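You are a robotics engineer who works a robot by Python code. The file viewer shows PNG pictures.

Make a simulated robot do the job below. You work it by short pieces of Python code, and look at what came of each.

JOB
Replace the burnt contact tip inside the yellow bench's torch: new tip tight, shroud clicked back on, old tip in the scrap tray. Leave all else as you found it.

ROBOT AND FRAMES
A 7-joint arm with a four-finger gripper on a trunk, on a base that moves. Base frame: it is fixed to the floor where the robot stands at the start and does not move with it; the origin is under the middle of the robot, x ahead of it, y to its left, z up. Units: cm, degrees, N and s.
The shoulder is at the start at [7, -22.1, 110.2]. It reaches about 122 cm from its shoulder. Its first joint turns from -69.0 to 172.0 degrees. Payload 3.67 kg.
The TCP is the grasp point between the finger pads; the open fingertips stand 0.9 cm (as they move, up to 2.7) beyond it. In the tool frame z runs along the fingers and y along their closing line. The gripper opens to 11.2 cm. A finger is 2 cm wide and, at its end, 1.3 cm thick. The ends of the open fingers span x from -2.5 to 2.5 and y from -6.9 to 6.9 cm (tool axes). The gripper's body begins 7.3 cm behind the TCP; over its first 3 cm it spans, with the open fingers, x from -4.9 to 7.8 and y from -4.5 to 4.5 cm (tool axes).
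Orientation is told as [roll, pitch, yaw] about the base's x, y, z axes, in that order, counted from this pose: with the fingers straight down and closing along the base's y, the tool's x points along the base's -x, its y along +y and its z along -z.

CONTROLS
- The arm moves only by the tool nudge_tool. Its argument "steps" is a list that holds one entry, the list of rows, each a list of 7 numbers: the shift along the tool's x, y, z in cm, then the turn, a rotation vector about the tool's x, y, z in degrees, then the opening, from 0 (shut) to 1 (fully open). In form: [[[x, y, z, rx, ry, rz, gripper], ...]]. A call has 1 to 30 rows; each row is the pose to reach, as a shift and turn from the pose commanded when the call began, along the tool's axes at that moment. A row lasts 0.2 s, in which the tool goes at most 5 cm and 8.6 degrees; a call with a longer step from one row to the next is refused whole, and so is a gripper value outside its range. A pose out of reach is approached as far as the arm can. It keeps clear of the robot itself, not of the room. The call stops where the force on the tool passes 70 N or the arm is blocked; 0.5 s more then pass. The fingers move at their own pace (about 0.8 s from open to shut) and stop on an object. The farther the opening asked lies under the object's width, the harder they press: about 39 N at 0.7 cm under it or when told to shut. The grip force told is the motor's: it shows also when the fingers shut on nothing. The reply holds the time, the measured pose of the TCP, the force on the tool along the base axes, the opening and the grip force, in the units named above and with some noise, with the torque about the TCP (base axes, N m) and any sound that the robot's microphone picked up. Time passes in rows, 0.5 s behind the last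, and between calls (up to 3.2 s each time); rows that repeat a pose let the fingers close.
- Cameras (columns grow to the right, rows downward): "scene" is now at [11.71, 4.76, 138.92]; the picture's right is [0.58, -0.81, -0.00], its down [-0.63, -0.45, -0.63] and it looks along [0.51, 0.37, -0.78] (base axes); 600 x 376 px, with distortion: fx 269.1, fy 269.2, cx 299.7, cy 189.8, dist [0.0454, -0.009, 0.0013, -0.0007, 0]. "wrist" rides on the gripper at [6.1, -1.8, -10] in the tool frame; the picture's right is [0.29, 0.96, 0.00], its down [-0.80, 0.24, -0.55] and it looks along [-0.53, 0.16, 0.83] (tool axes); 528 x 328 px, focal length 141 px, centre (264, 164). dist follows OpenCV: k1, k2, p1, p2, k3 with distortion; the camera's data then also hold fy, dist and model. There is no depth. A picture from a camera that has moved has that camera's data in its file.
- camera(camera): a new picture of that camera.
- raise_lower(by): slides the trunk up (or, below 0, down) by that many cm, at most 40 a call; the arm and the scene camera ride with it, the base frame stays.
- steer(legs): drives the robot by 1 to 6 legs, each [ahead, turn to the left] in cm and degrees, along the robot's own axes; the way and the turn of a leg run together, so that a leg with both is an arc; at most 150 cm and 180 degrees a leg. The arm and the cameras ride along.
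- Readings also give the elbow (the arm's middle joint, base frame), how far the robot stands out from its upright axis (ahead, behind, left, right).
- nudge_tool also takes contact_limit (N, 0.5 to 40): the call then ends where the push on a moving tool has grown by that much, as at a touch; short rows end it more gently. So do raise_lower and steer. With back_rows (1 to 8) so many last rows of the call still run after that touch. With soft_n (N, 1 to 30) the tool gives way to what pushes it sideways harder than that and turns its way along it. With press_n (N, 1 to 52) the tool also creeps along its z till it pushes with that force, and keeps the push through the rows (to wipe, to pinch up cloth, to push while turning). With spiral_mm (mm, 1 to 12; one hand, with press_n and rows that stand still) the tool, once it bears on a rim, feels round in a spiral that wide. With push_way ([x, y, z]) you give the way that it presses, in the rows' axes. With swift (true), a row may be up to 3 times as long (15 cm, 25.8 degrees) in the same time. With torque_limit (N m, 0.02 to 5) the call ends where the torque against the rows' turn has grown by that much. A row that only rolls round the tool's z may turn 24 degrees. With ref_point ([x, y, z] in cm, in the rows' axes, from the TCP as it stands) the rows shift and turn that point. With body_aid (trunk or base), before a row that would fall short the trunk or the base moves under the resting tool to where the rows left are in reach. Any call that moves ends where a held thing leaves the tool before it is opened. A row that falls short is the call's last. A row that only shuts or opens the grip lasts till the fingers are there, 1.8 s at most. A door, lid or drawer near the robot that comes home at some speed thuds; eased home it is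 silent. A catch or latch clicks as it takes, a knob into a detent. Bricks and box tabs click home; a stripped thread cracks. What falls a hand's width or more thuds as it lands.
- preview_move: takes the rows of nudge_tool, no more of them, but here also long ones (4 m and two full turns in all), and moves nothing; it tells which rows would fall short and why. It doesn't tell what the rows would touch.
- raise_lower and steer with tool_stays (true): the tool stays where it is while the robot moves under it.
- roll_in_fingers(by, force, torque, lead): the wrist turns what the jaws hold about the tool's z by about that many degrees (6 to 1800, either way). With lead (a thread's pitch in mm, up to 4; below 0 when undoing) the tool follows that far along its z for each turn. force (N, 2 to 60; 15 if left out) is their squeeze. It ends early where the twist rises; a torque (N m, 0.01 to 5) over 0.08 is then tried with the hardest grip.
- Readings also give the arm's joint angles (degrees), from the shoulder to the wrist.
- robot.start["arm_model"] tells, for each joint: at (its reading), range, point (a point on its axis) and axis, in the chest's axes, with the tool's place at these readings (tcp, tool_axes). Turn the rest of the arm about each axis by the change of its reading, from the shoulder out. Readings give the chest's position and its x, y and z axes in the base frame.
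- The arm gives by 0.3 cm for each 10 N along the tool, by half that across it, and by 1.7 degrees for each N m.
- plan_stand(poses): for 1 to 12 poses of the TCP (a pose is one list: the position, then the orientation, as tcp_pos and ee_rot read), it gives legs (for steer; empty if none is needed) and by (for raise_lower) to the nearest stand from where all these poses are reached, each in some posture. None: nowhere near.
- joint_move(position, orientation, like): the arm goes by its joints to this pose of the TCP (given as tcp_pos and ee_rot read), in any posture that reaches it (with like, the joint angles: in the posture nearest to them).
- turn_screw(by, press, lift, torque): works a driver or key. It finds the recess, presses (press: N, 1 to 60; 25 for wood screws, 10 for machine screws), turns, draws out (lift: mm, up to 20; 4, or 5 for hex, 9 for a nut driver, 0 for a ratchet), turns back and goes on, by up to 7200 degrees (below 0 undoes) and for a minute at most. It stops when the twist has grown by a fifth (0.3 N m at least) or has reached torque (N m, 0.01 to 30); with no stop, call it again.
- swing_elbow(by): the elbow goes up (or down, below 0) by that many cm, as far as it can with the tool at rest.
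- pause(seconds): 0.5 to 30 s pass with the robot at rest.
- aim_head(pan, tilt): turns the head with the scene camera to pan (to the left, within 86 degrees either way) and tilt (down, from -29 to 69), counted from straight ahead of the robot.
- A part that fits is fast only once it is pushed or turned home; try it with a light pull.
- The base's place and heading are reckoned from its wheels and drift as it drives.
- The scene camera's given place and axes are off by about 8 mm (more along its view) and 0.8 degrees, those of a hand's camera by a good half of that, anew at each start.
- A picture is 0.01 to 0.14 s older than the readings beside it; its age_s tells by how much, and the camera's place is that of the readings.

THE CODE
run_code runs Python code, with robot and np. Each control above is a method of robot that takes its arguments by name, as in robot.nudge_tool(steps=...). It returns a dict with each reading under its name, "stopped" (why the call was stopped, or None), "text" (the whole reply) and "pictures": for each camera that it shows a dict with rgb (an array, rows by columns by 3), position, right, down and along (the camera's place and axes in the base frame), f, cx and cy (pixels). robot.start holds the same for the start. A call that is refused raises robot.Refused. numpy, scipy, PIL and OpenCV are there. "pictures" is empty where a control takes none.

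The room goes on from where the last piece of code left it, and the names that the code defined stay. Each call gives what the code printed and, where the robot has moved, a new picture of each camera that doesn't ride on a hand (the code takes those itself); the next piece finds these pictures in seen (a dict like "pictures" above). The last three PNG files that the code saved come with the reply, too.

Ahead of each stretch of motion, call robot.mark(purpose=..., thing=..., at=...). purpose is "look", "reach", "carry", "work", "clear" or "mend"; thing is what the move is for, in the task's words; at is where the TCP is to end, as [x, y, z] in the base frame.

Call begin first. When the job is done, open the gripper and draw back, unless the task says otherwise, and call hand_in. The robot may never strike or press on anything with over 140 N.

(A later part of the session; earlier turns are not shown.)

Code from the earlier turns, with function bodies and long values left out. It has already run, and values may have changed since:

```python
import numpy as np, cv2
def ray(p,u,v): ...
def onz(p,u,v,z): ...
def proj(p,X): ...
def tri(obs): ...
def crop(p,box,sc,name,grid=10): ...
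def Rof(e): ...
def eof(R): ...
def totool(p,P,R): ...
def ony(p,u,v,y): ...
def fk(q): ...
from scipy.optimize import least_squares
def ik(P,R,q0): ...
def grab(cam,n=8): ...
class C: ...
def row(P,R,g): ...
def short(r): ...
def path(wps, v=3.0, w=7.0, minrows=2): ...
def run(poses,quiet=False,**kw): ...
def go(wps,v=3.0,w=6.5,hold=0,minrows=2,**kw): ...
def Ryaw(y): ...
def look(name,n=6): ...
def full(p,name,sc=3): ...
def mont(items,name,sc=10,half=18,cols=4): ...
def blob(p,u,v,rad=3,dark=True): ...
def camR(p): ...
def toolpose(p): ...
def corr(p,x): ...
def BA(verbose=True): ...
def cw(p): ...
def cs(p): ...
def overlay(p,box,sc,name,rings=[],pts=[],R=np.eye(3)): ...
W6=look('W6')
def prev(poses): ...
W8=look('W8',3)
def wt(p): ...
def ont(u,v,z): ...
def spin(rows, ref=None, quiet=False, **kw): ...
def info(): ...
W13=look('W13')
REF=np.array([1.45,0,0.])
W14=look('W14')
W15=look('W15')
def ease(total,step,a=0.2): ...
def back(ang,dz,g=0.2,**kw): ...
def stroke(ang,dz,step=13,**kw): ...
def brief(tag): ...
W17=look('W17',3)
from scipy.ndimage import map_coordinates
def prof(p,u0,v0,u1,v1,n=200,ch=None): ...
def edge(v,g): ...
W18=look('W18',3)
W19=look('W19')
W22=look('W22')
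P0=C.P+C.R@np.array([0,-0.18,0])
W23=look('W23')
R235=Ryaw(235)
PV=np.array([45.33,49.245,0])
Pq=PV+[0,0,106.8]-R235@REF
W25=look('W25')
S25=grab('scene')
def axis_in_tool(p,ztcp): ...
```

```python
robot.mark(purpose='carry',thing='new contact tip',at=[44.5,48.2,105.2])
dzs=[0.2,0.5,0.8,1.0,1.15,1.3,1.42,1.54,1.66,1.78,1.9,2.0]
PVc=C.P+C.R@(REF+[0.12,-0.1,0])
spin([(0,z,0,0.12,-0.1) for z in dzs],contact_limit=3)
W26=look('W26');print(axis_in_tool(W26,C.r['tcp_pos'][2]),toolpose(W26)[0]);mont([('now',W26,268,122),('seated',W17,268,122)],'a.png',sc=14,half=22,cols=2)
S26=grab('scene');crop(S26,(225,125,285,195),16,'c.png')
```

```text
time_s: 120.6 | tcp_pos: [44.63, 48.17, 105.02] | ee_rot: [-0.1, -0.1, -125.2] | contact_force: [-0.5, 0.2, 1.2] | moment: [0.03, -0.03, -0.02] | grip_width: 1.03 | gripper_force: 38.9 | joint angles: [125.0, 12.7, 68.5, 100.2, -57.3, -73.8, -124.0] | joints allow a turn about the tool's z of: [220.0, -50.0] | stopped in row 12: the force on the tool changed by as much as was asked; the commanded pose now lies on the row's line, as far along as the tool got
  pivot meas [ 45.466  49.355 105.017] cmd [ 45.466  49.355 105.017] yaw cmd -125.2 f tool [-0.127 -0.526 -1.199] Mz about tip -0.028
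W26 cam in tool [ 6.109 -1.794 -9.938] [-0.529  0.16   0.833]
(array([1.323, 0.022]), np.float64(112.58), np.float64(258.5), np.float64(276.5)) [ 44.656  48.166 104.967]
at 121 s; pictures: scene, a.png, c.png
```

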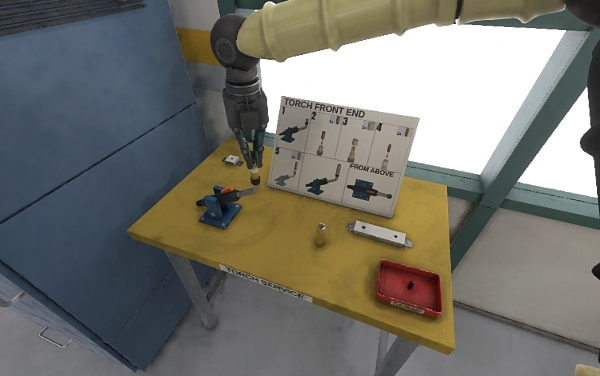

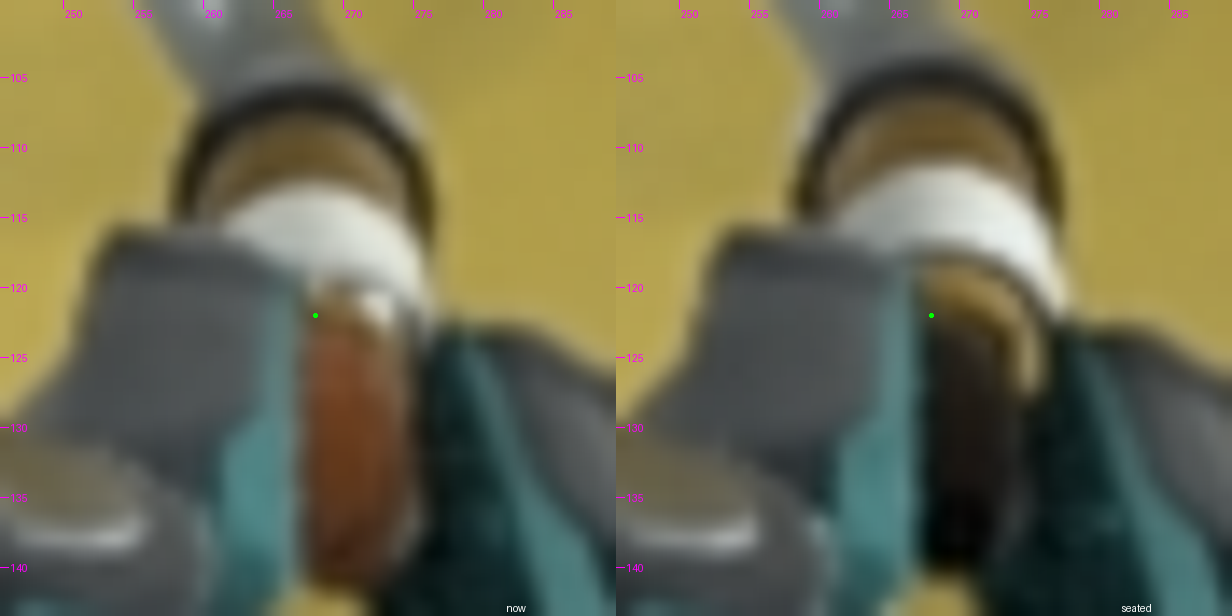

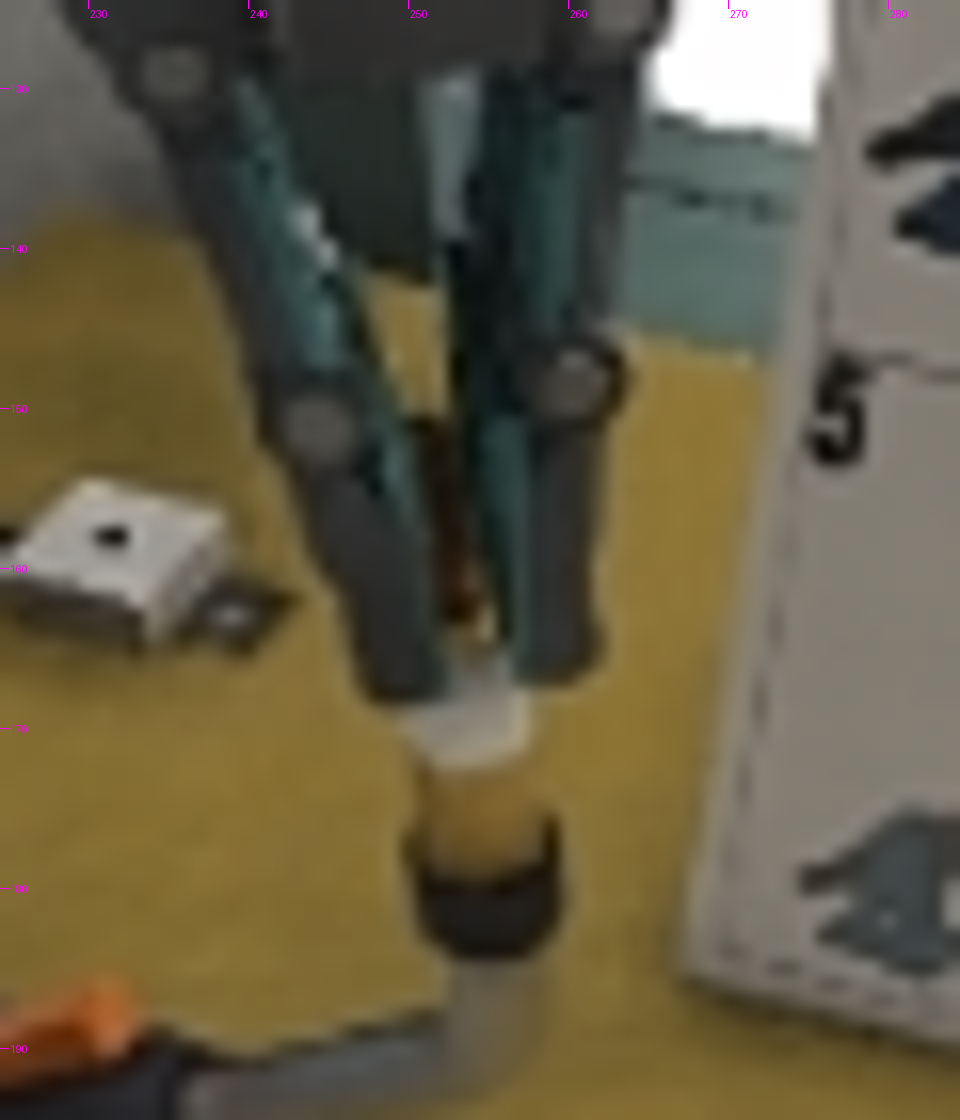

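```python
C.R=R235.copy();C.P=np.r_[PVc[:2],104.97]-R235@REF
robot.mark(purpose='work',thing='new contact tip',at=[46.5,50.1,104.9])
def restore(piv_xy,yaw=None):
    if yaw is not None: C.R=Ryaw(yaw)
    z=C.r['tcp_pos'][2];C.P=np.r_[piv_xy,z]-C.R@REF
PV2=(C.P+C.R@(REF+[-0.12,0.04,0]))[:2];print(PV2)
an=[0,0,4]+list(np.linspace(12,196,23))+[200,200,200]
spin([(a,0,0,-0.12,0.04) for a in an],press_n=4,torque_limit=0.15)
W27=look('W27');print(axis_in_tool(W27,C.r['tcp_pos'][2]),toolpose(W27)[0]);mont([('now',W27,268,122),('seated',W13,268,122)],'a.png',sc=14,half=22,cols=2)
S27=grab('scene');crop(S27,(225,125,285,195),16,'c.png')
```

```text
[45.281 49.279]
time_s: 126.7 | tcp_pos: [46.58, 50.09, 104.74] | ee_rot: [0.1, 0.2, 34.7] | contact_force: [-1.8, -1.1, 3.1] | mean force: [-1.28, -0.33, 4.25] | moment: [0.0, 0.13, -0.02] | grip_width: 1.03 | gripper_force: 38.6 | joint angles: [152.1, -14.1, 29.3, 96.2, -2.9, -53.1, 33.9] | joints allow a turn about the tool's z of: [0.0, -250.0]
  pivot meas [ 45.388  49.265 104.745] cmd [ 45.388  49.265 104.745] yaw cmd 34.7 f tool [ 1.255  0.465 -4.245] Mz about tip -0.018
W27 cam in tool [ 6.052 -1.752 -9.992] [-0.532  0.157  0.832]
(array([ 1.526, -0.043]), np.float64(111.16), np.float64(257.6), np.float64(277.6)) [ 46.626  50.161 104.755]
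at 127 s; pictures: scene, a.png, c.png
```

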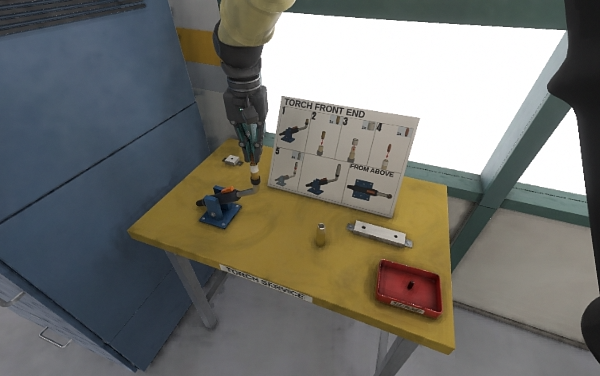

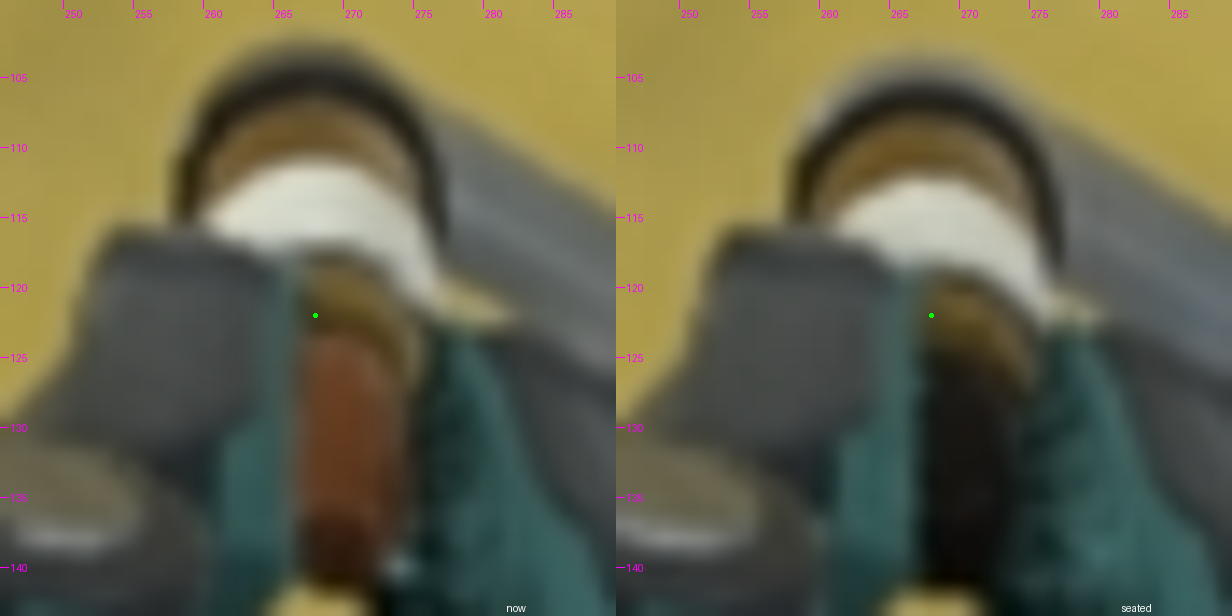

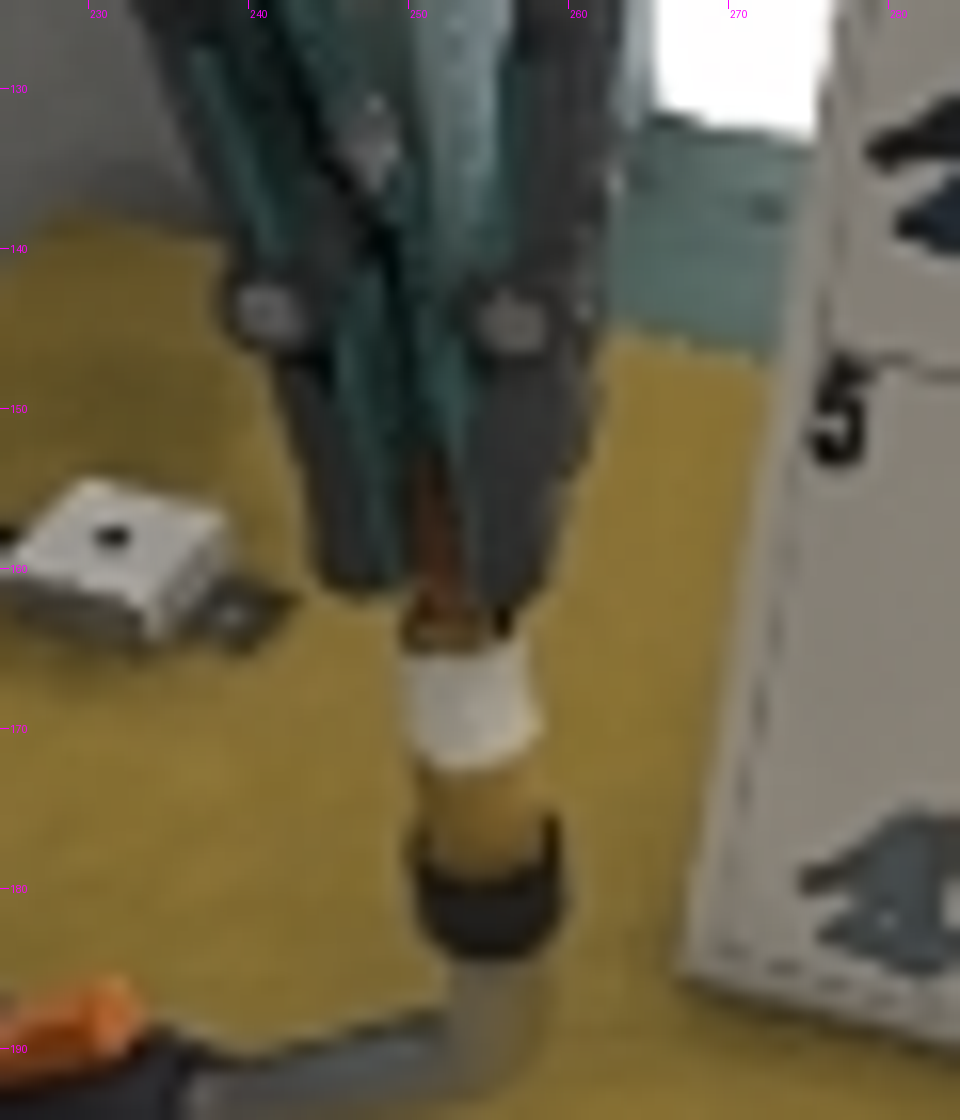

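```python
restore(PV2,35);C.P[2]=104.63
spin([(0,-0.15,0),(0,-0.28,0),(0,-0.28,0),(0,-0.28,0)])
```

```text
time_s: 127.6 | tcp_pos: [46.58, 50.09, 104.75] | ee_rot: [0.0, 0.0, 34.7] | contact_force: [-1.3, -0.9, -4.4] | mean force: [-2.37, 1.3, -4.46] | moment: [0.06, -0.02, 0.01] | grip_width: 1.03 | gripper_force: 38.7 | joint angles: [151.2, -12.5, 30.9, 96.3, -6.1, -53.1, 36.4] | joints allow a turn about the tool's z of: [10.0, -250.0]
  pivot meas [ 45.388  49.265 104.75 ] cmd [ 45.281  49.279 104.91 ] yaw cmd 35.0 f tool [1.208 2.418 4.46 ] Mz about tip 0.010
at 128 s; pictures: scene
```

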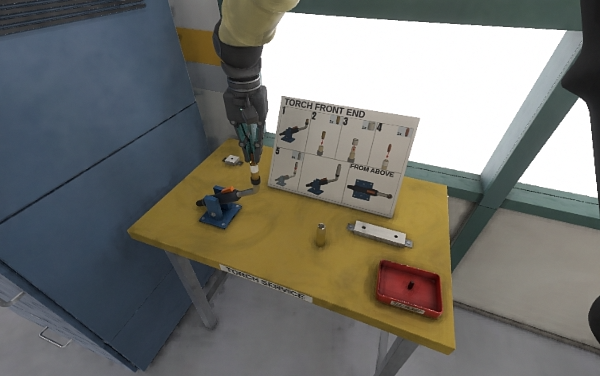

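```python
TIN=200;IN=[]
PV3=np.array([45.30,49.26])
def back_to(yaw0,ang,z):
    # open, swing back by ang about the tip's axis, ending on the nominal pivot
    piv=C.P+C.R@REF;d=C.R.T@(np.r_[PV3,z]-piv)
    return spin([(0,0,0.2)]+[(a,d[2]*a/ang,0.2,d[0]*a/ang,d[1]*a/ang) for a in ease(ang,22)],swift=True,quiet=True)
for k in range(5):
    back_to(35,-200,104.65);brief('back')
    IN.append(look('I%d'%TIN,3))
    stroke(200,0.09,quiet=True,torque_limit=0.14)
    f=brief('stroke %d'%(TIN+200))
    if C.r['stopped'] or np.hypot(f[0],f[1])>12 or 'heard' in C.r['text']: break
    TIN+=200
W28=look('W28',3)
mont([('%d'%i,p,268,125) for i,p in enumerate(IN+[W28])],'a.png',sc=10,half=24,cols=3)
S28=grab('scene');crop(S28,(225,130,285,195),16,'c.png')
```

```text
back t 131.4 piv [ 45.338  49.283 104.653] cmd [ 45.3   49.26 104.65] F [-0.5 -0.1  0.5] Mz 0.005 w 2.29 yaw -125.3 []
I200 cam in tool [  6.079  -1.719 -10.009] [-0.529  0.161  0.833]
stroke 400 t 136.2 piv [ 45.399  49.197 104.515] cmd [ 45.3   49.26 104.56] F [-3.37 -1.33  4.8 ] Mz 0.061 w 1.0 yaw 34.1 []
back t 140.1 piv [ 45.614  49.216 104.723] cmd [ 45.3   49.26 104.65] F [0.4 0.6 0. ] Mz 0.010 w 2.29 yaw -125.1 []
I400 cam in tool [  6.137  -2.007 -10.089] [-0.53   0.16   0.833]
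stroke 600 t 144.9 piv [ 45.332  49.243 104.698] cmd [ 45.3   49.26 104.56] F [-4.43 -4.84  2.78] Mz -0.010 w 0.96 yaw 34.3 []
back t 148.9 piv [ 45.336  49.215 104.395] cmd [ 45.3   49.26 104.65] F [-0.4  0.5 -0.7] Mz 0.001 w 2.3 yaw -125.2 []
I600 cam in tool [  6.143  -1.616 -10.196] [-0.529  0.16   0.833]
stroke 800 t 153.7 piv [ 45.396  49.187 104.443] cmd [ 45.3   49.26 104.56] F [-2.51 -0.62 -0.34] Mz 0.048 w 0.97 yaw 34.6 []
back t 156.9 piv [ 45.464  49.176 104.76 ] cmd [ 45.3   49.26 104.65] F [ 0.4 -0.2  0.6] Mz -0.014 w 2.3 yaw -125.1 []
I800 cam in tool [ 6.23  -1.866 -9.897] [-0.53   0.162  0.833]
stroke 1000 t 161.8 piv [ 45.374  49.151 104.63 ] cmd [ 45.3   49.26 104.56] F [-4.77 -1.7   1.32] Mz -0.030 w 1.01 yaw 34.4 []
back t 165.6 piv [ 45.452  49.198 104.55 ] cmd [ 45.3   49.26 104.65] F [-0.3 -0.3 -0.5] Mz -0.011 w 2.24 yaw -125.0 []
I1000 cam in tool [  6.124  -1.68  -10.041] [-0.53   0.159  0.833]
stroke 1200 t 170.3 piv [ 45.424  49.131 104.453] cmd [ 45.3   49.26 104.56] F [-5.93 -0.27 -0.14] Mz -0.002 w 0.99 yaw 34.4 []
W28 cam in tool [  6.119  -1.817 -10.027] [-0.532  0.159  0.832]
at 170 s; pictures: scene, a.png, c.png
```

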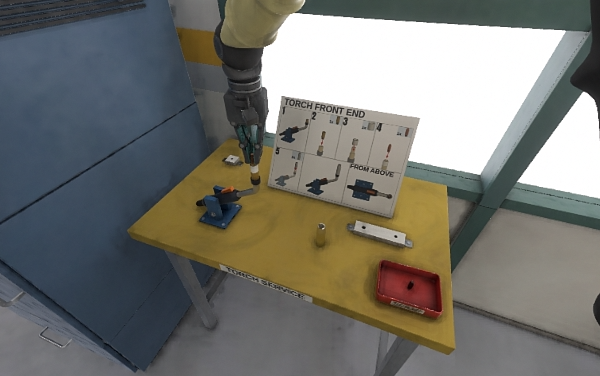

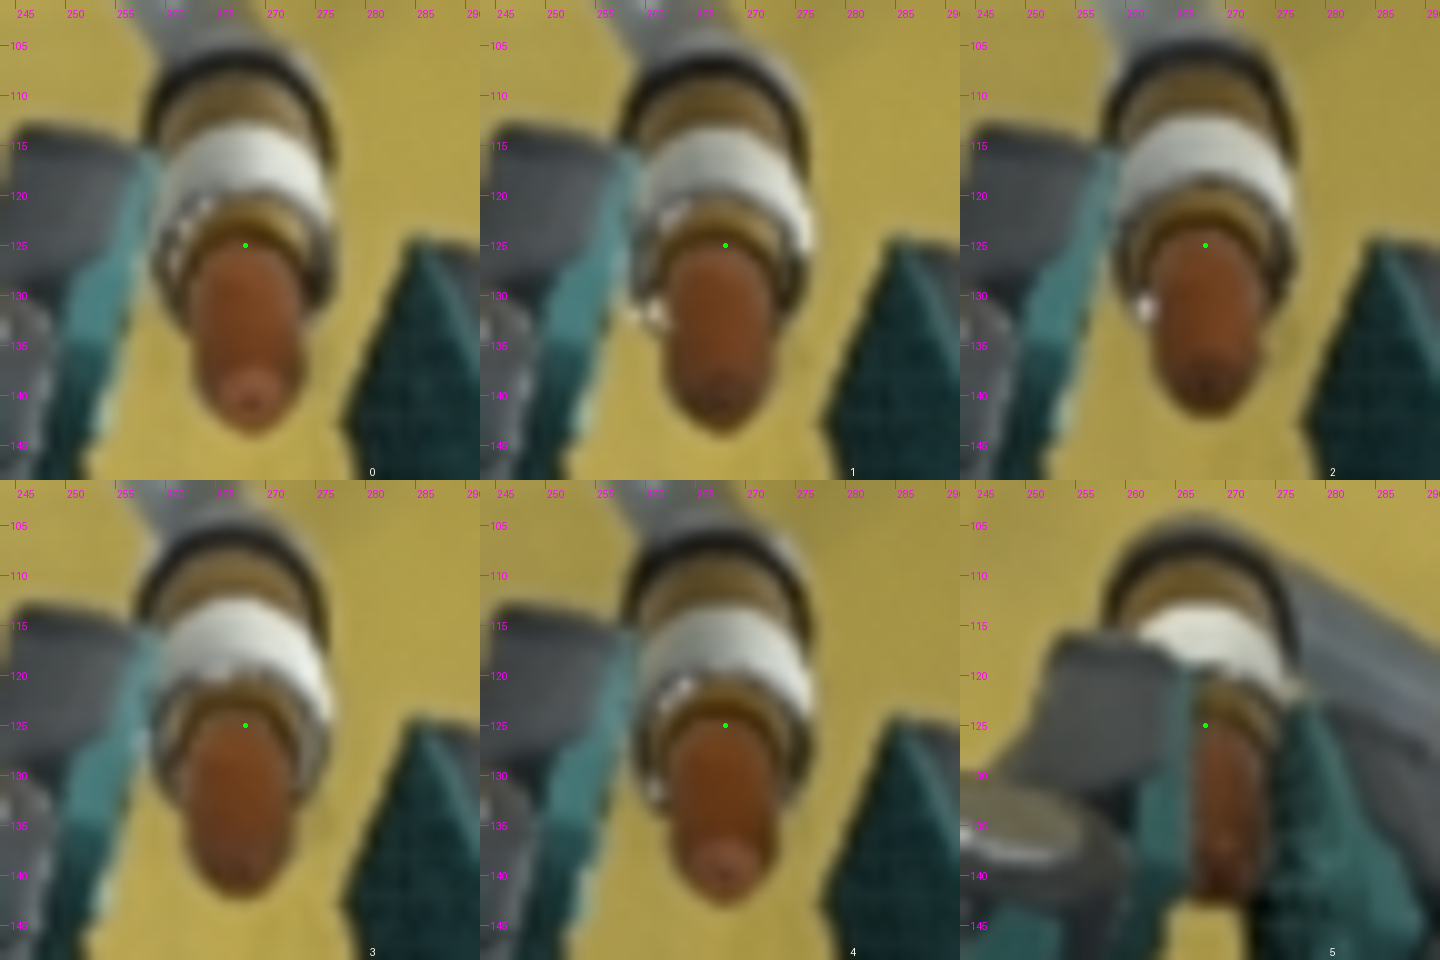

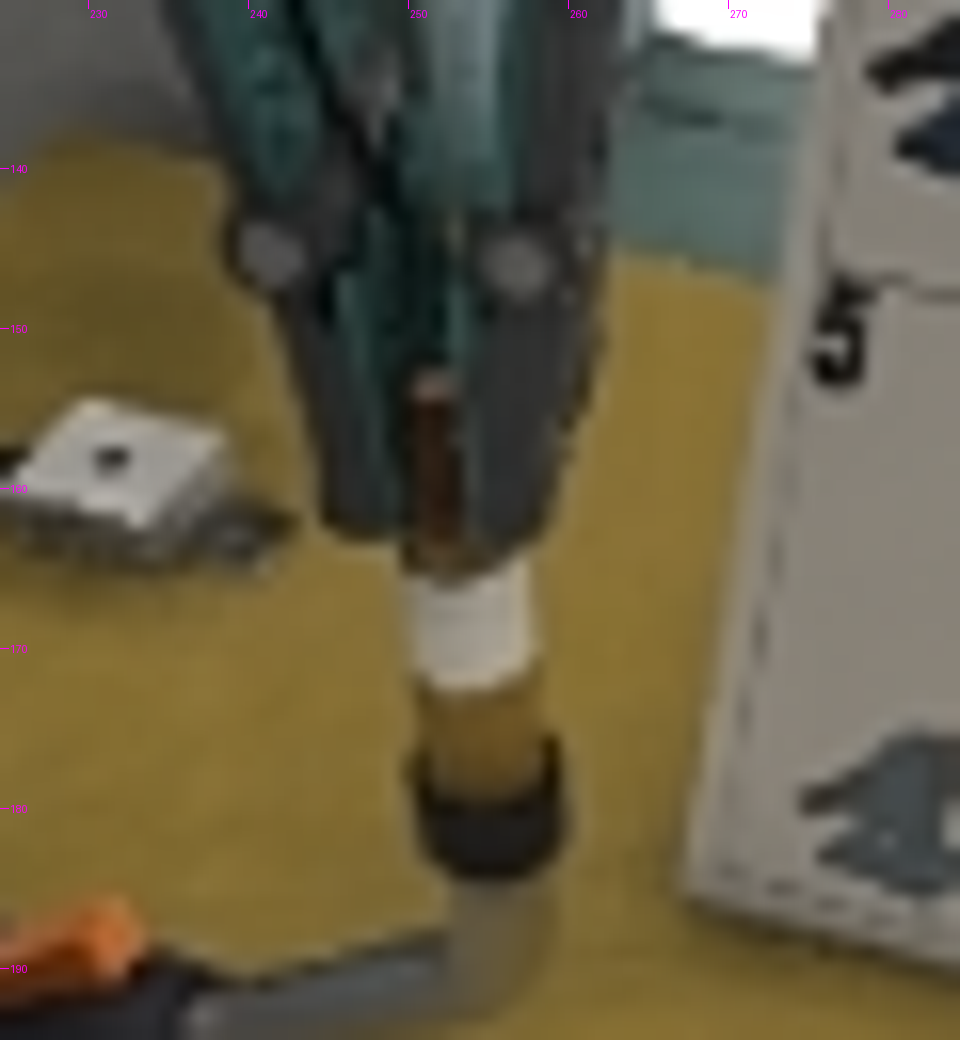

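```python
PV3=np.array([45.26,49.23]);IN=[]
def slow(ang,dz,step=8.4,**kw):
    e=[4]+list(np.linspace(12,ang,int(np.ceil((ang-12)/step))+1))
    return spin([(0,0,0)]+[(a,dz*a/ang,0) for a in e]+[(ang,dz,0)]*2,**kw)
for k in range(3):
    back_to(35,-200,104.62);brief('back')
    IN.append(look('I%d'%TIN,3))
    slow(200,0.08,quiet=True,torque_limit=0.14)
    f=brief('stroke %d'%(TIN+200))
    if C.r['stopped'] or np.hypot(f[0],f[1])>12 or 'heard' in C.r['text']: break
    TIN+=200
short(C.r)
W29=look('W29',3)
mont([('%d'%i,p,268,125) for i,p in enumerate(IN+[W29])],'a.png',sc=10,half=24,cols=3)
S29=grab('scene');crop(S29,(225,130,285,195),16,'c.png')
```

```text
back t 174.5 piv [ 45.456  49.095 104.7  ] cmd [ 45.26  49.23 104.62] F [-0.2 -1.1  0.3] Mz 0.007 w 2.25 yaw -125.2 []
I1200 cam in tool [ 6.144 -1.872 -9.864] [-0.531  0.161  0.832]
stroke 1400 t 181.6 piv [ 45.444  49.311 104.56 ] cmd [ 45.26  49.23 104.54] F [0.54 4.31 0.22] Mz 0.023 w 0.97 yaw 34.4 []
back t 185.3 piv [ 45.614  49.186 104.53 ] cmd [ 45.26  49.23 104.62] F [ 0.2 -0.4  0.8] Mz -0.024 w 2.23 yaw -125.1 []
I1400 cam in tool [ 6.036 -1.881 -9.923] [-0.53   0.159  0.833]
stroke 1600 t 188.4 piv [ 45.358  49.245 104.497] cmd [ 45.358  49.245 104.497] F [-2.8  0.6  1.9] Mz -0.047 w 1.0 yaw -151.8 ['stopped in row 6: the torque grew by the amount asked; the commanded pose is now the measured one']
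time_s: 188.4 | tcp_pos: [44.08, 48.56, 104.51] | ee_rot: [-0.4, -0.5, -151.8] | contact_force: [-2.8, 0.6, 1.9] | moment: [0.07, 0.01, -0.02] | grip_width: 1.0 | gripper_force: 38.8 | joint angles: [127.4, 11.1, 65.2, 100.2, -54.1, -70.5, -99.0] | joints allow a turn about the tool's z of: [190.0, -80.0] | stopped in row 6: the torque grew by the amount asked; the commanded pose is now the measured one
W29 cam in tool [ 6.094 -1.862 -9.961] [-0.53   0.161  0.832]
at 188 s; pictures: scene, a.png, c.png
```

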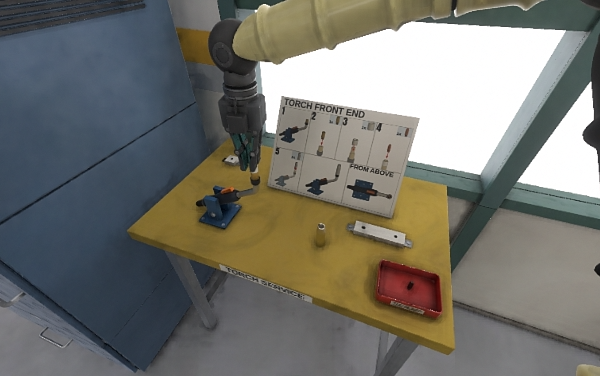

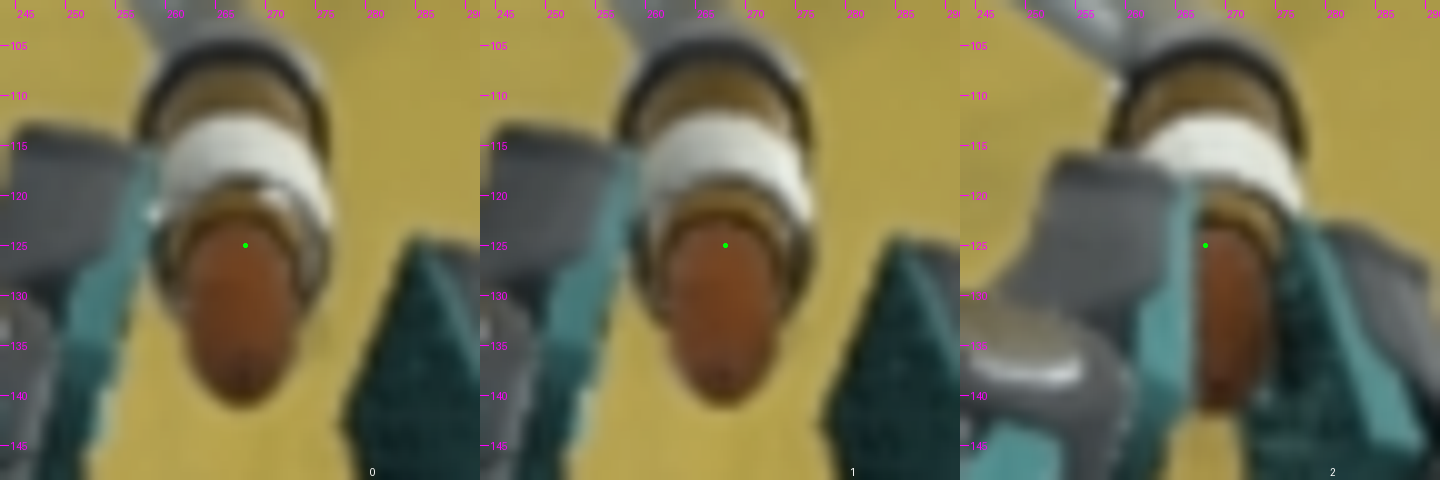

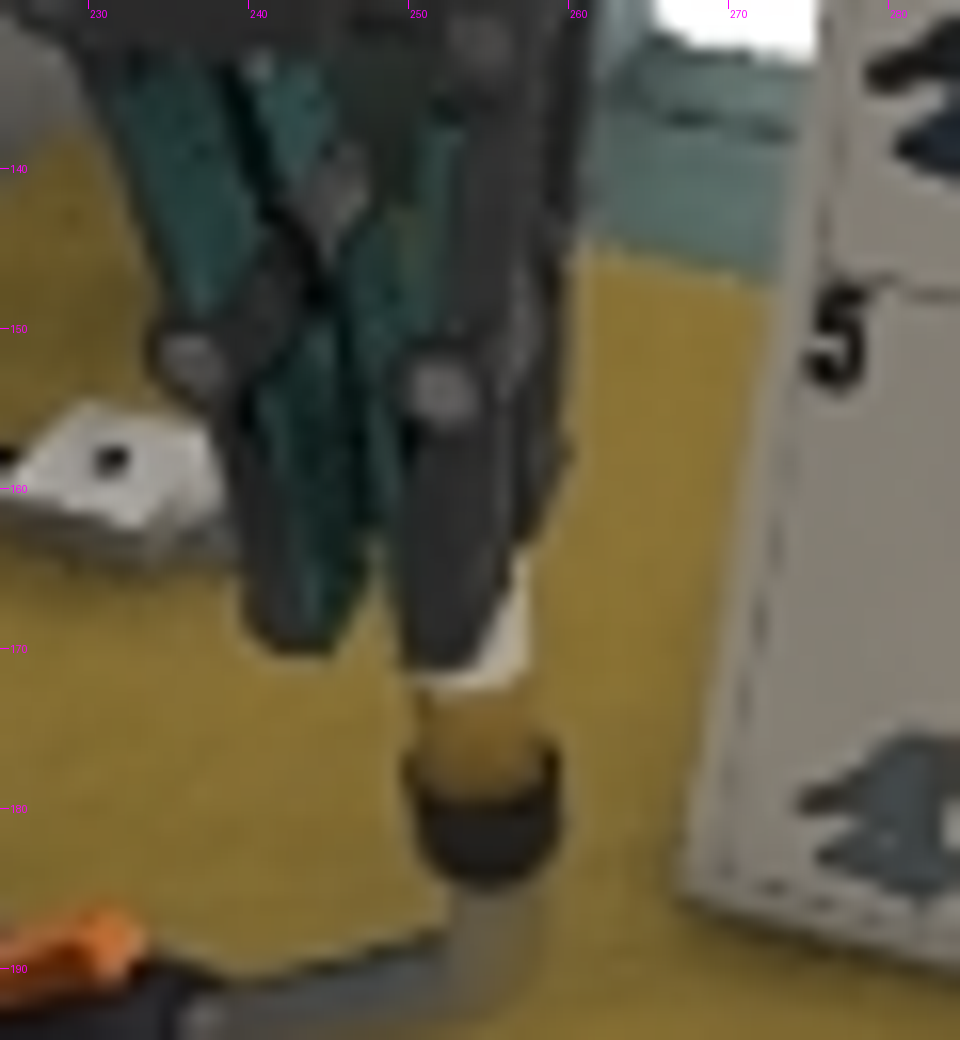

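```python
spin([(a,0,0) for a in [2,4,6,8,10,12,14,16,16,16]],torque_limit=0.3)
```

```text
time_s: 192.0 | tcp_pos: [43.95, 48.93, 104.47] | ee_rot: [-0.4, -0.4, -168.0] | contact_force: [-2.5, 2.5, 0.0] | mean force: [-2.34, 3.64, -0.07] | moment: [0.02, 0.0, 0.02] | grip_width: 1.0 | gripper_force: 39.2 | joint angles: [129.5, 9.7, 62.7, 99.9, -51.6, -68.3, -84.4] | joints allow a turn about the tool's z of: [180.0, -100.0]
  pivot meas [ 45.368  49.231 104.46 ] cmd [ 45.358  49.245 104.497] yaw cmd -167.8 f tool [-1.532 -4.046  0.109] Mz about tip -0.023
at 192 s; pictures: scene
```

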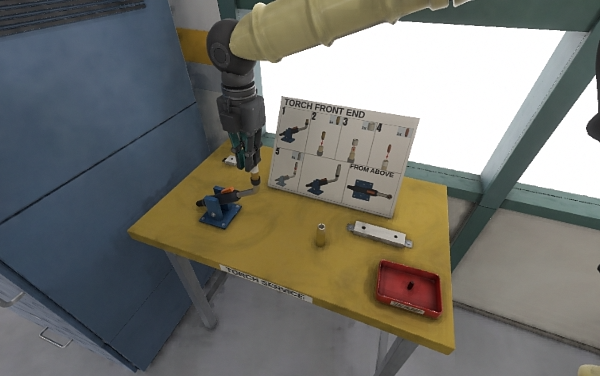

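```python
d=C.R.T@np.array([-0.04,0.06,0])
an=[0,3]+list(np.arange(9,148,6.0))+[150,150,150]
spin([(a,0.05*a/150,0,d[0],d[1]) for a in an],torque_limit=0.16)
```

```text
time_s: 201.1 | tcp_pos: [46.41, 50.22, 104.35] | ee_rot: [0.4, 0.2, 41.9] | contact_force: [2.6, 0.5, 0.6] | mean force: [2.61, 0.35, 0.94] | moment: [-0.01, -0.06, 0.11] | grip_width: 1.0 | gripper_force: 38.6 | joint angles: [148.7, -9.0, 34.6, 96.4, -12.7, -53.4, 34.4] | joints allow a turn about the tool's z of: [20.0, -240.0]
  pivot meas [ 45.331  49.252 104.355] cmd [ 45.317  49.305 104.448] yaw cmd 42.2 f tool [-2.173 -1.476 -0.958] Mz about tip 0.090
at 201 s; pictures: scene
```

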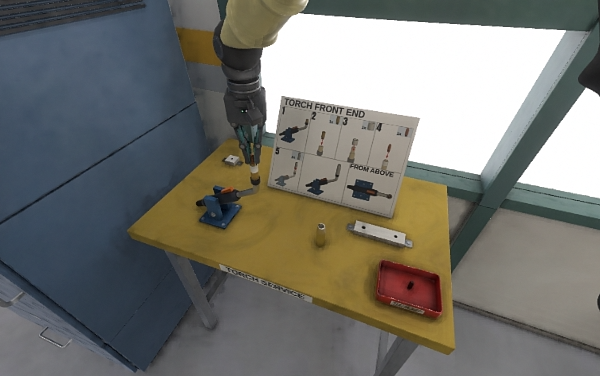

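```python
spin([(a,0,0,-0.03,-0.02) for a in [2,4.5,7,9.5,12,14,15,15,15]],torque_limit=0.22)
```

```text
time_s: 203.0 | tcp_pos: [46.8, 49.85, 104.39] | ee_rot: [0.2, 0.1, 27.2] | contact_force: [2.6, 0.5, 0.8] | mean force: [2.68, 1.05, 0.89] | moment: [-0.03, -0.05, 0.11] | grip_width: 1.0 | gripper_force: 38.8 | joint angles: [150.7, -11.6, 31.6, 96.7, -7.4, -52.7, 44.8] | joints allow a turn about the tool's z of: [10.0, -260.0]
  pivot meas [ 45.51   49.187 104.393] cmd [ 45.353  49.311 104.448] yaw cmd 27.2 f tool [-2.862 -0.288 -0.896] Mz about tip 0.099
at 203 s; pictures: scene
```

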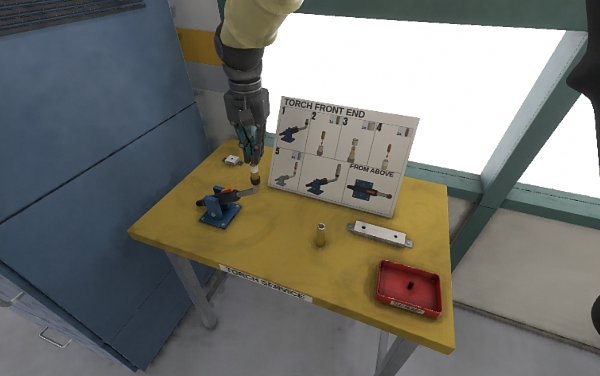

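```python
piv=C.P+C.R@REF
prev([(piv-Ryaw(y)@REF,Ryaw(y),0) for y in np.arange(20,-50,-8)])
print(C.r['elbow'],C.r['joint angles'])
W30=look('W30',8);mont([('now',W30,268,128),('1400',W28,268,128),('old seated',W13,268,128)],'a.png',sc=12,half=20,cols=3)
S30=grab('scene');crop(S30,(225,130,285,195),16,'c.png')
```

```text
every row is in reach
[33.85, 11.64, 152.76] [150.7, -11.6, 31.6, 96.7, -7.4, -52.7, 44.8]
W30 cam in tool [  6.24   -1.68  -10.075] [-0.53   0.16   0.833]
at 203 s; pictures: scene, a.png, c.png
```

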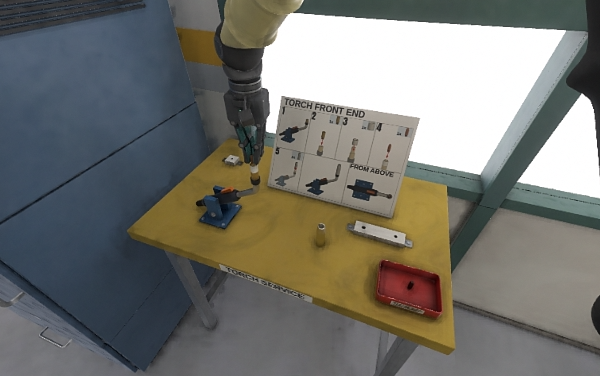

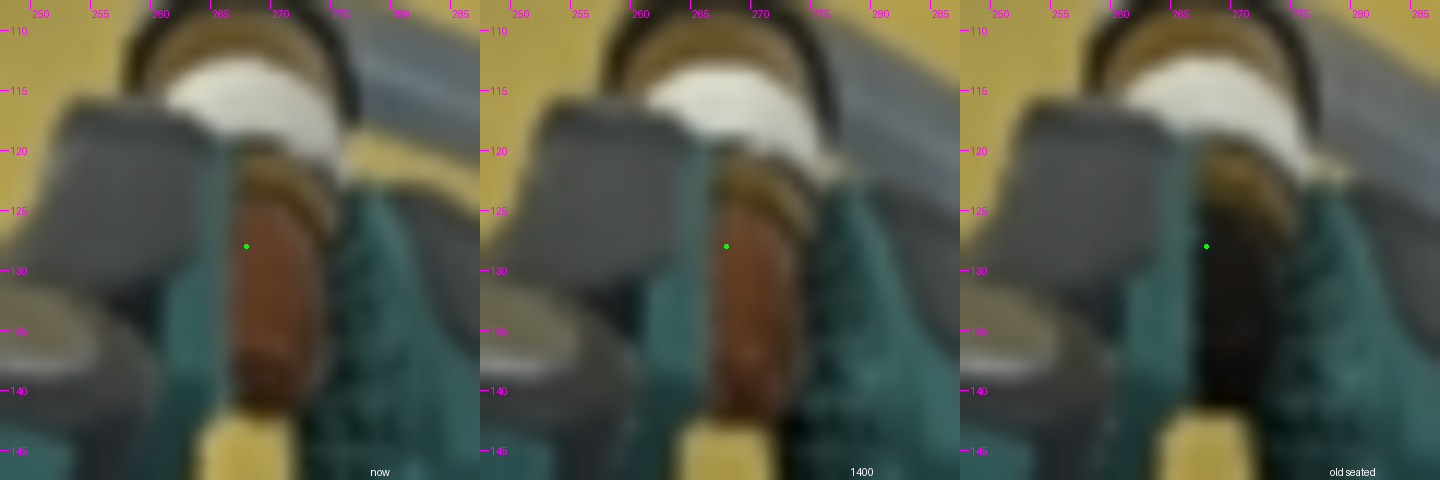

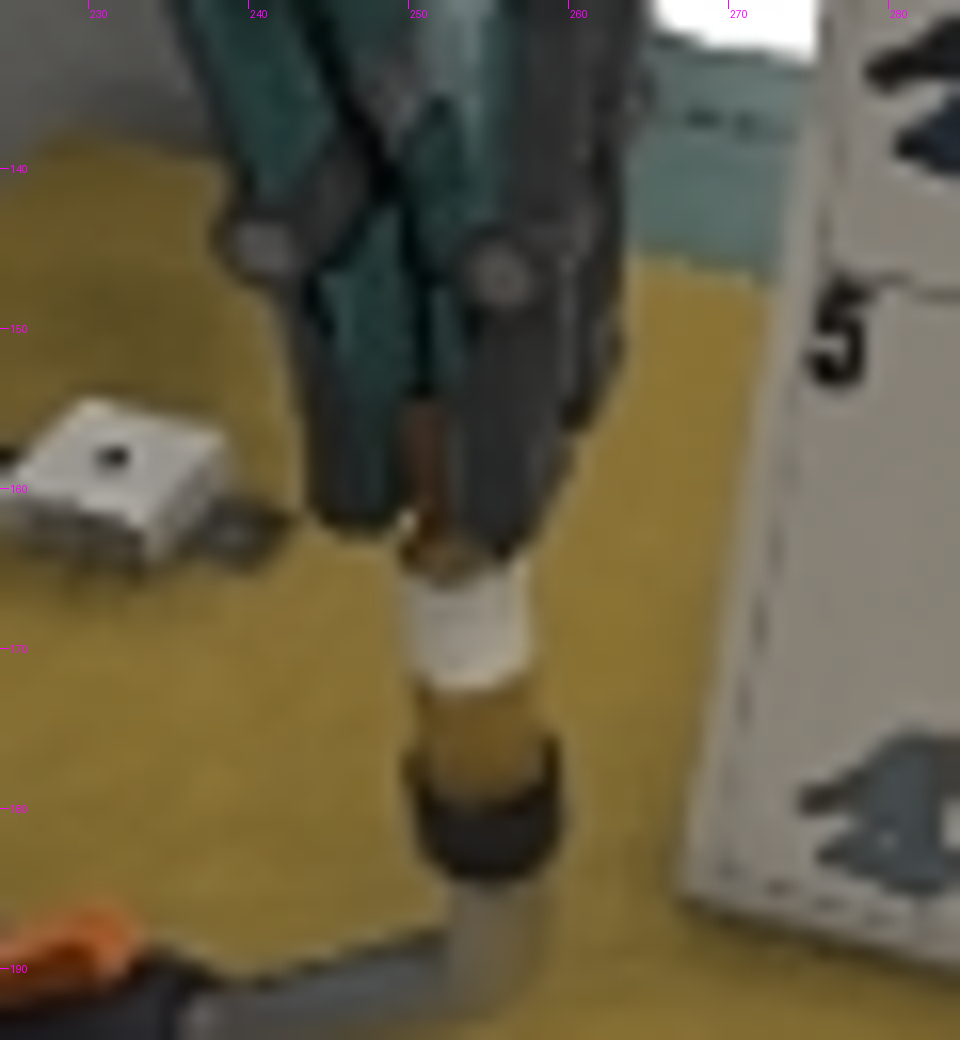

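```python
d=C.R.T@np.array([0.03,0.01,0])
spin([(a,0,0,d[0],d[1]) for a in [3,7,11,15,19,23,27,30,30,30]],torque_limit=0.15)
print(C.r['elbow'])
```

```text
time_s: 205.7 | tcp_pos: [46.9, 49.12, 104.52] | ee_rot: [0.1, 0.2, -2.8] | contact_force: [1.0, 0.7, 0.4] | mean force: [0.97, 0.41, -0.01] | moment: [-0.05, -0.08, 0.1] | grip_width: 1.0 | gripper_force: 38.8 | joint angles: [151.2, -11.4, 31.1, 97.6, -7.1, -52.3, 74.3] | joints allow a turn about the tool's z of: [10.0, -290.0]
  pivot meas [ 45.452  49.191 104.525] cmd [ 45.383  49.321 104.447] yaw cmd -2.8 f tool [-0.949  0.457  0.007] Mz about tip 0.111
[33.75, 11.12, 153.13]
at 206 s; pictures: scene
```

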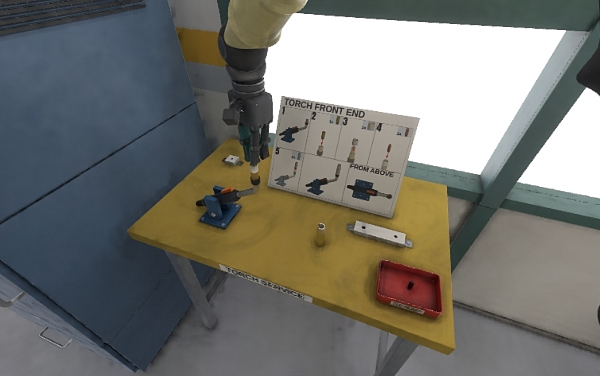

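```python
spin([(a,0,0) for a in [3,8,14,20,26,32,38,43,45,45,45]],torque_limit=0.15)
print(C.r['elbow'])
ms=[]
for _ in range(2):
    C.r=robot.pause(seconds=0.5);info()
```

```text
time_s: 208.3 | tcp_pos: [46.42, 48.18, 104.43] | ee_rot: [-0.4, 0.6, -47.9] | contact_force: [-2.2, 2.4, 0.9] | mean force: [-2.14, 1.39, 0.43] | moment: [0.1, 0.01, 0.13] | grip_width: 1.0 | gripper_force: 39.1 | joint angles: [152.3, -11.2, 30.8, 99.4, -5.8, -51.4, 118.4] | joints allow a turn about the tool's z of: [10.0, -340.0]
  pivot meas [ 45.448  49.256 104.445] cmd [ 45.383  49.321 104.447] yaw cmd -47.8 f tool [ 2.47  -0.659 -0.4  ] Mz about tip 0.130
[32.88, 10.75, 153.73]
  pivot meas [ 45.448  49.256 104.445] cmd [ 45.383  49.321 104.447] yaw cmd -47.8 f tool [ 3.093 -0.601 -0.753] Mz about tip 0.104
  pivot meas [ 45.448  49.256 104.445] cmd [ 45.383  49.321 104.447] yaw cmd -47.8 f tool [ 3.284 -0.679 -0.411] Mz about tip 0.087
at 209 s; pictures: scene
```

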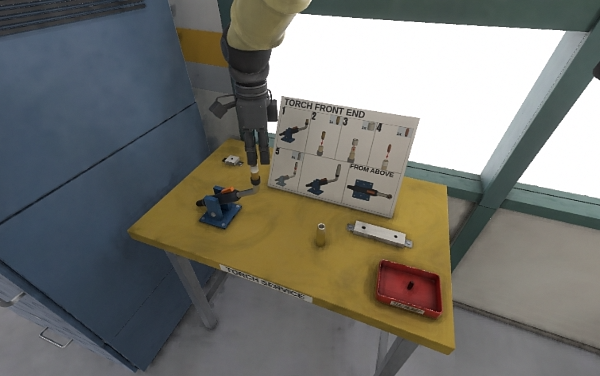

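```python
robot.mark(purpose='clear',thing='new contact tip',at=[46.4,48.2,108])
P0=C.P.copy()
run([(P0,C.R,0.22),(P0+[0,0,0.8],C.R,0.24),(P0+[0,0,2.3],C.R,0.26),(P0+[0,0,3.8],C.R,0.3)],quiet=True);brief('clear')
W31=look('W31',4);S31=grab('scene',4)
robot.mark(purpose='reach',thing='shroud',at=[51.05,32.05,81.95])
go([([48,41,107.5],Ryaw(-15),0.36),([50.6,33,98],Ryaw(25),0.42),([51.0,32.05,89.9],Ryaw(35),0.42)],v=3.4)
W32=look('W32');mont([('now',W32,265,130),('parked',W8,265,130),('tip',W31,265,122)],'a.png',sc=9,half=28,cols=3)
S32=grab('scene');crop(S32,(225,130,285,195),16,'c.png')
print(edge(*prof(S32,251.6,149,251.9,157,ch=1)),edge(*prof(S32,255,181,255,187.5)))
print(toolpose(W32)[0],toolpose(W8)[0])
```

```text
clear t 210.8 piv [ 45.34   49.288 108.265] cmd [ 45.383  49.321 108.247] F [-0.1 -1.  -0.1] Mz -0.011 w 3.38 yaw -48.0 []
W31 cam in tool [  6.07   -1.728 -10.001] [-0.531  0.157  0.833]
time_s: 214.7 | tcp_pos: [51.01, 32.06, 89.9] | ee_rot: [0.0, 0.1, 34.7] | contact_force: [-0.7, -0.8, 0.4] | moment: [-0.01, -0.01, -0.01] | grip_width: 4.66 | gripper_force: 0.2 | joint angles: [140.9, 9.2, 31.5, 119.6, -44.9, -37.8, 59.0] | joints allow a turn about the tool's z of: [130.0, -250.0]
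cmd [51.   32.05 89.9 ] [ 0.  0. 35.] stopped None
W32 cam in tool [ 6.015 -2.075 -9.95 ] [-0.528  0.162  0.833]
154.9497487437186 185.21356783919597
[51.199 31.912 89.857] [50.878 32.022 90.194]
at 215 s; pictures: scene, a.png, c.png
```

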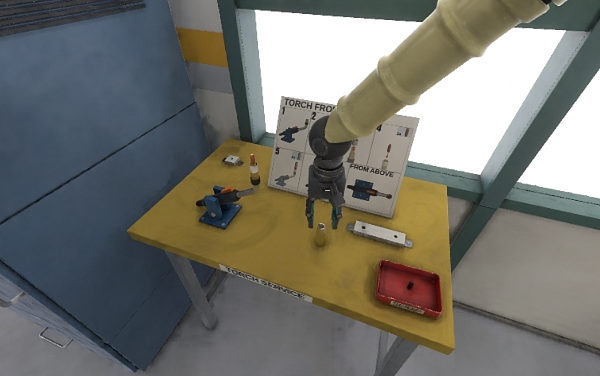

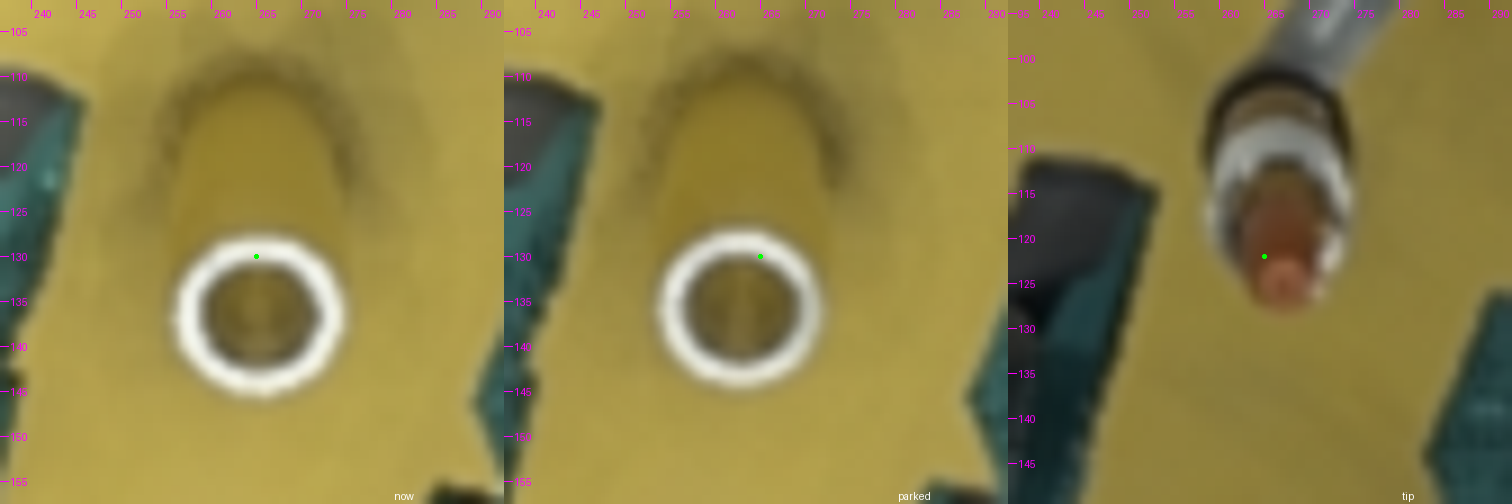

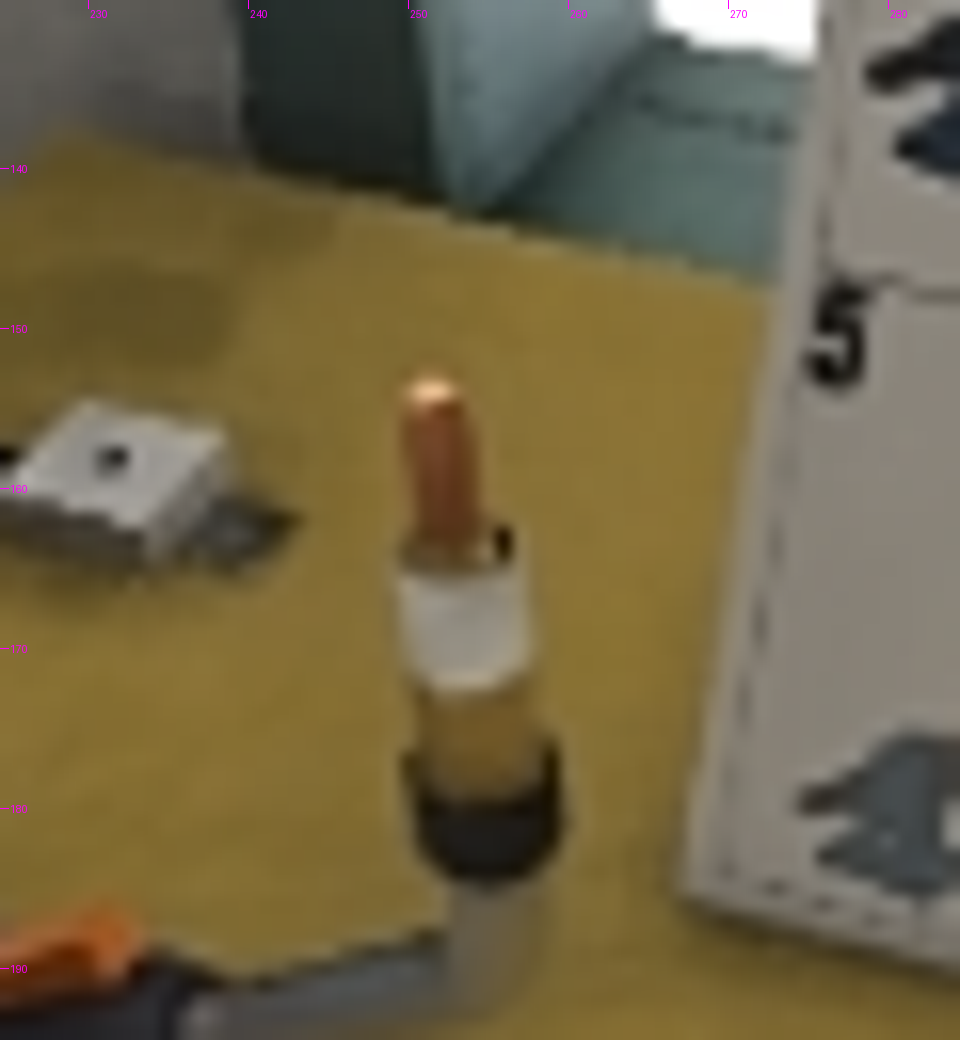

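```python
o=ont(265.3,136.6,89.9-85.3);print(o)
P1=C.P+C.R@np.array([np.clip(o[0]-0.05,-.2,.2),o[1]+0.09,0]);P1[2]=81.95
ps=path([(np.r_[P1[:2],87.5],None,0.42),(P1,None,0.36)],v=2.0)
run(ps+[(P1,C.R,0.26),(P1,C.R,0.0),(P1,C.R,0.0),(P1,C.R,0.0)])
W33=look('W33');mont([('now',W33,264,160),('first',W6,264,160)],'a.png',sc=8,half=45,cols=2)
```

```text
[-0.01   0.102  4.6  ]
time_s: 217.4 | tcp_pos: [50.96, 32.02, 82.07] | ee_rot: [-0.3, -0.2, 34.5] | contact_force: [0.5, 0.7, 0.0] | mean force: [0.09, -0.05, -0.02] | moment: [0.03, 0.02, -0.01] | grip_width: 2.2 | gripper_force: 38.5 | joint angles: [135.0, 4.2, 27.8, 119.3, -50.2, -29.8, 64.0] | joints allow a turn about the tool's z of: [120.0, -250.0]
cmd [50.939 32.242 81.95 ] [ 0.  0. 35.] stopped None
W33 cam in tool [ 6.048 -1.963 -9.901] [-0.53   0.16   0.833]
at 217 s; pictures: scene, a.png
```

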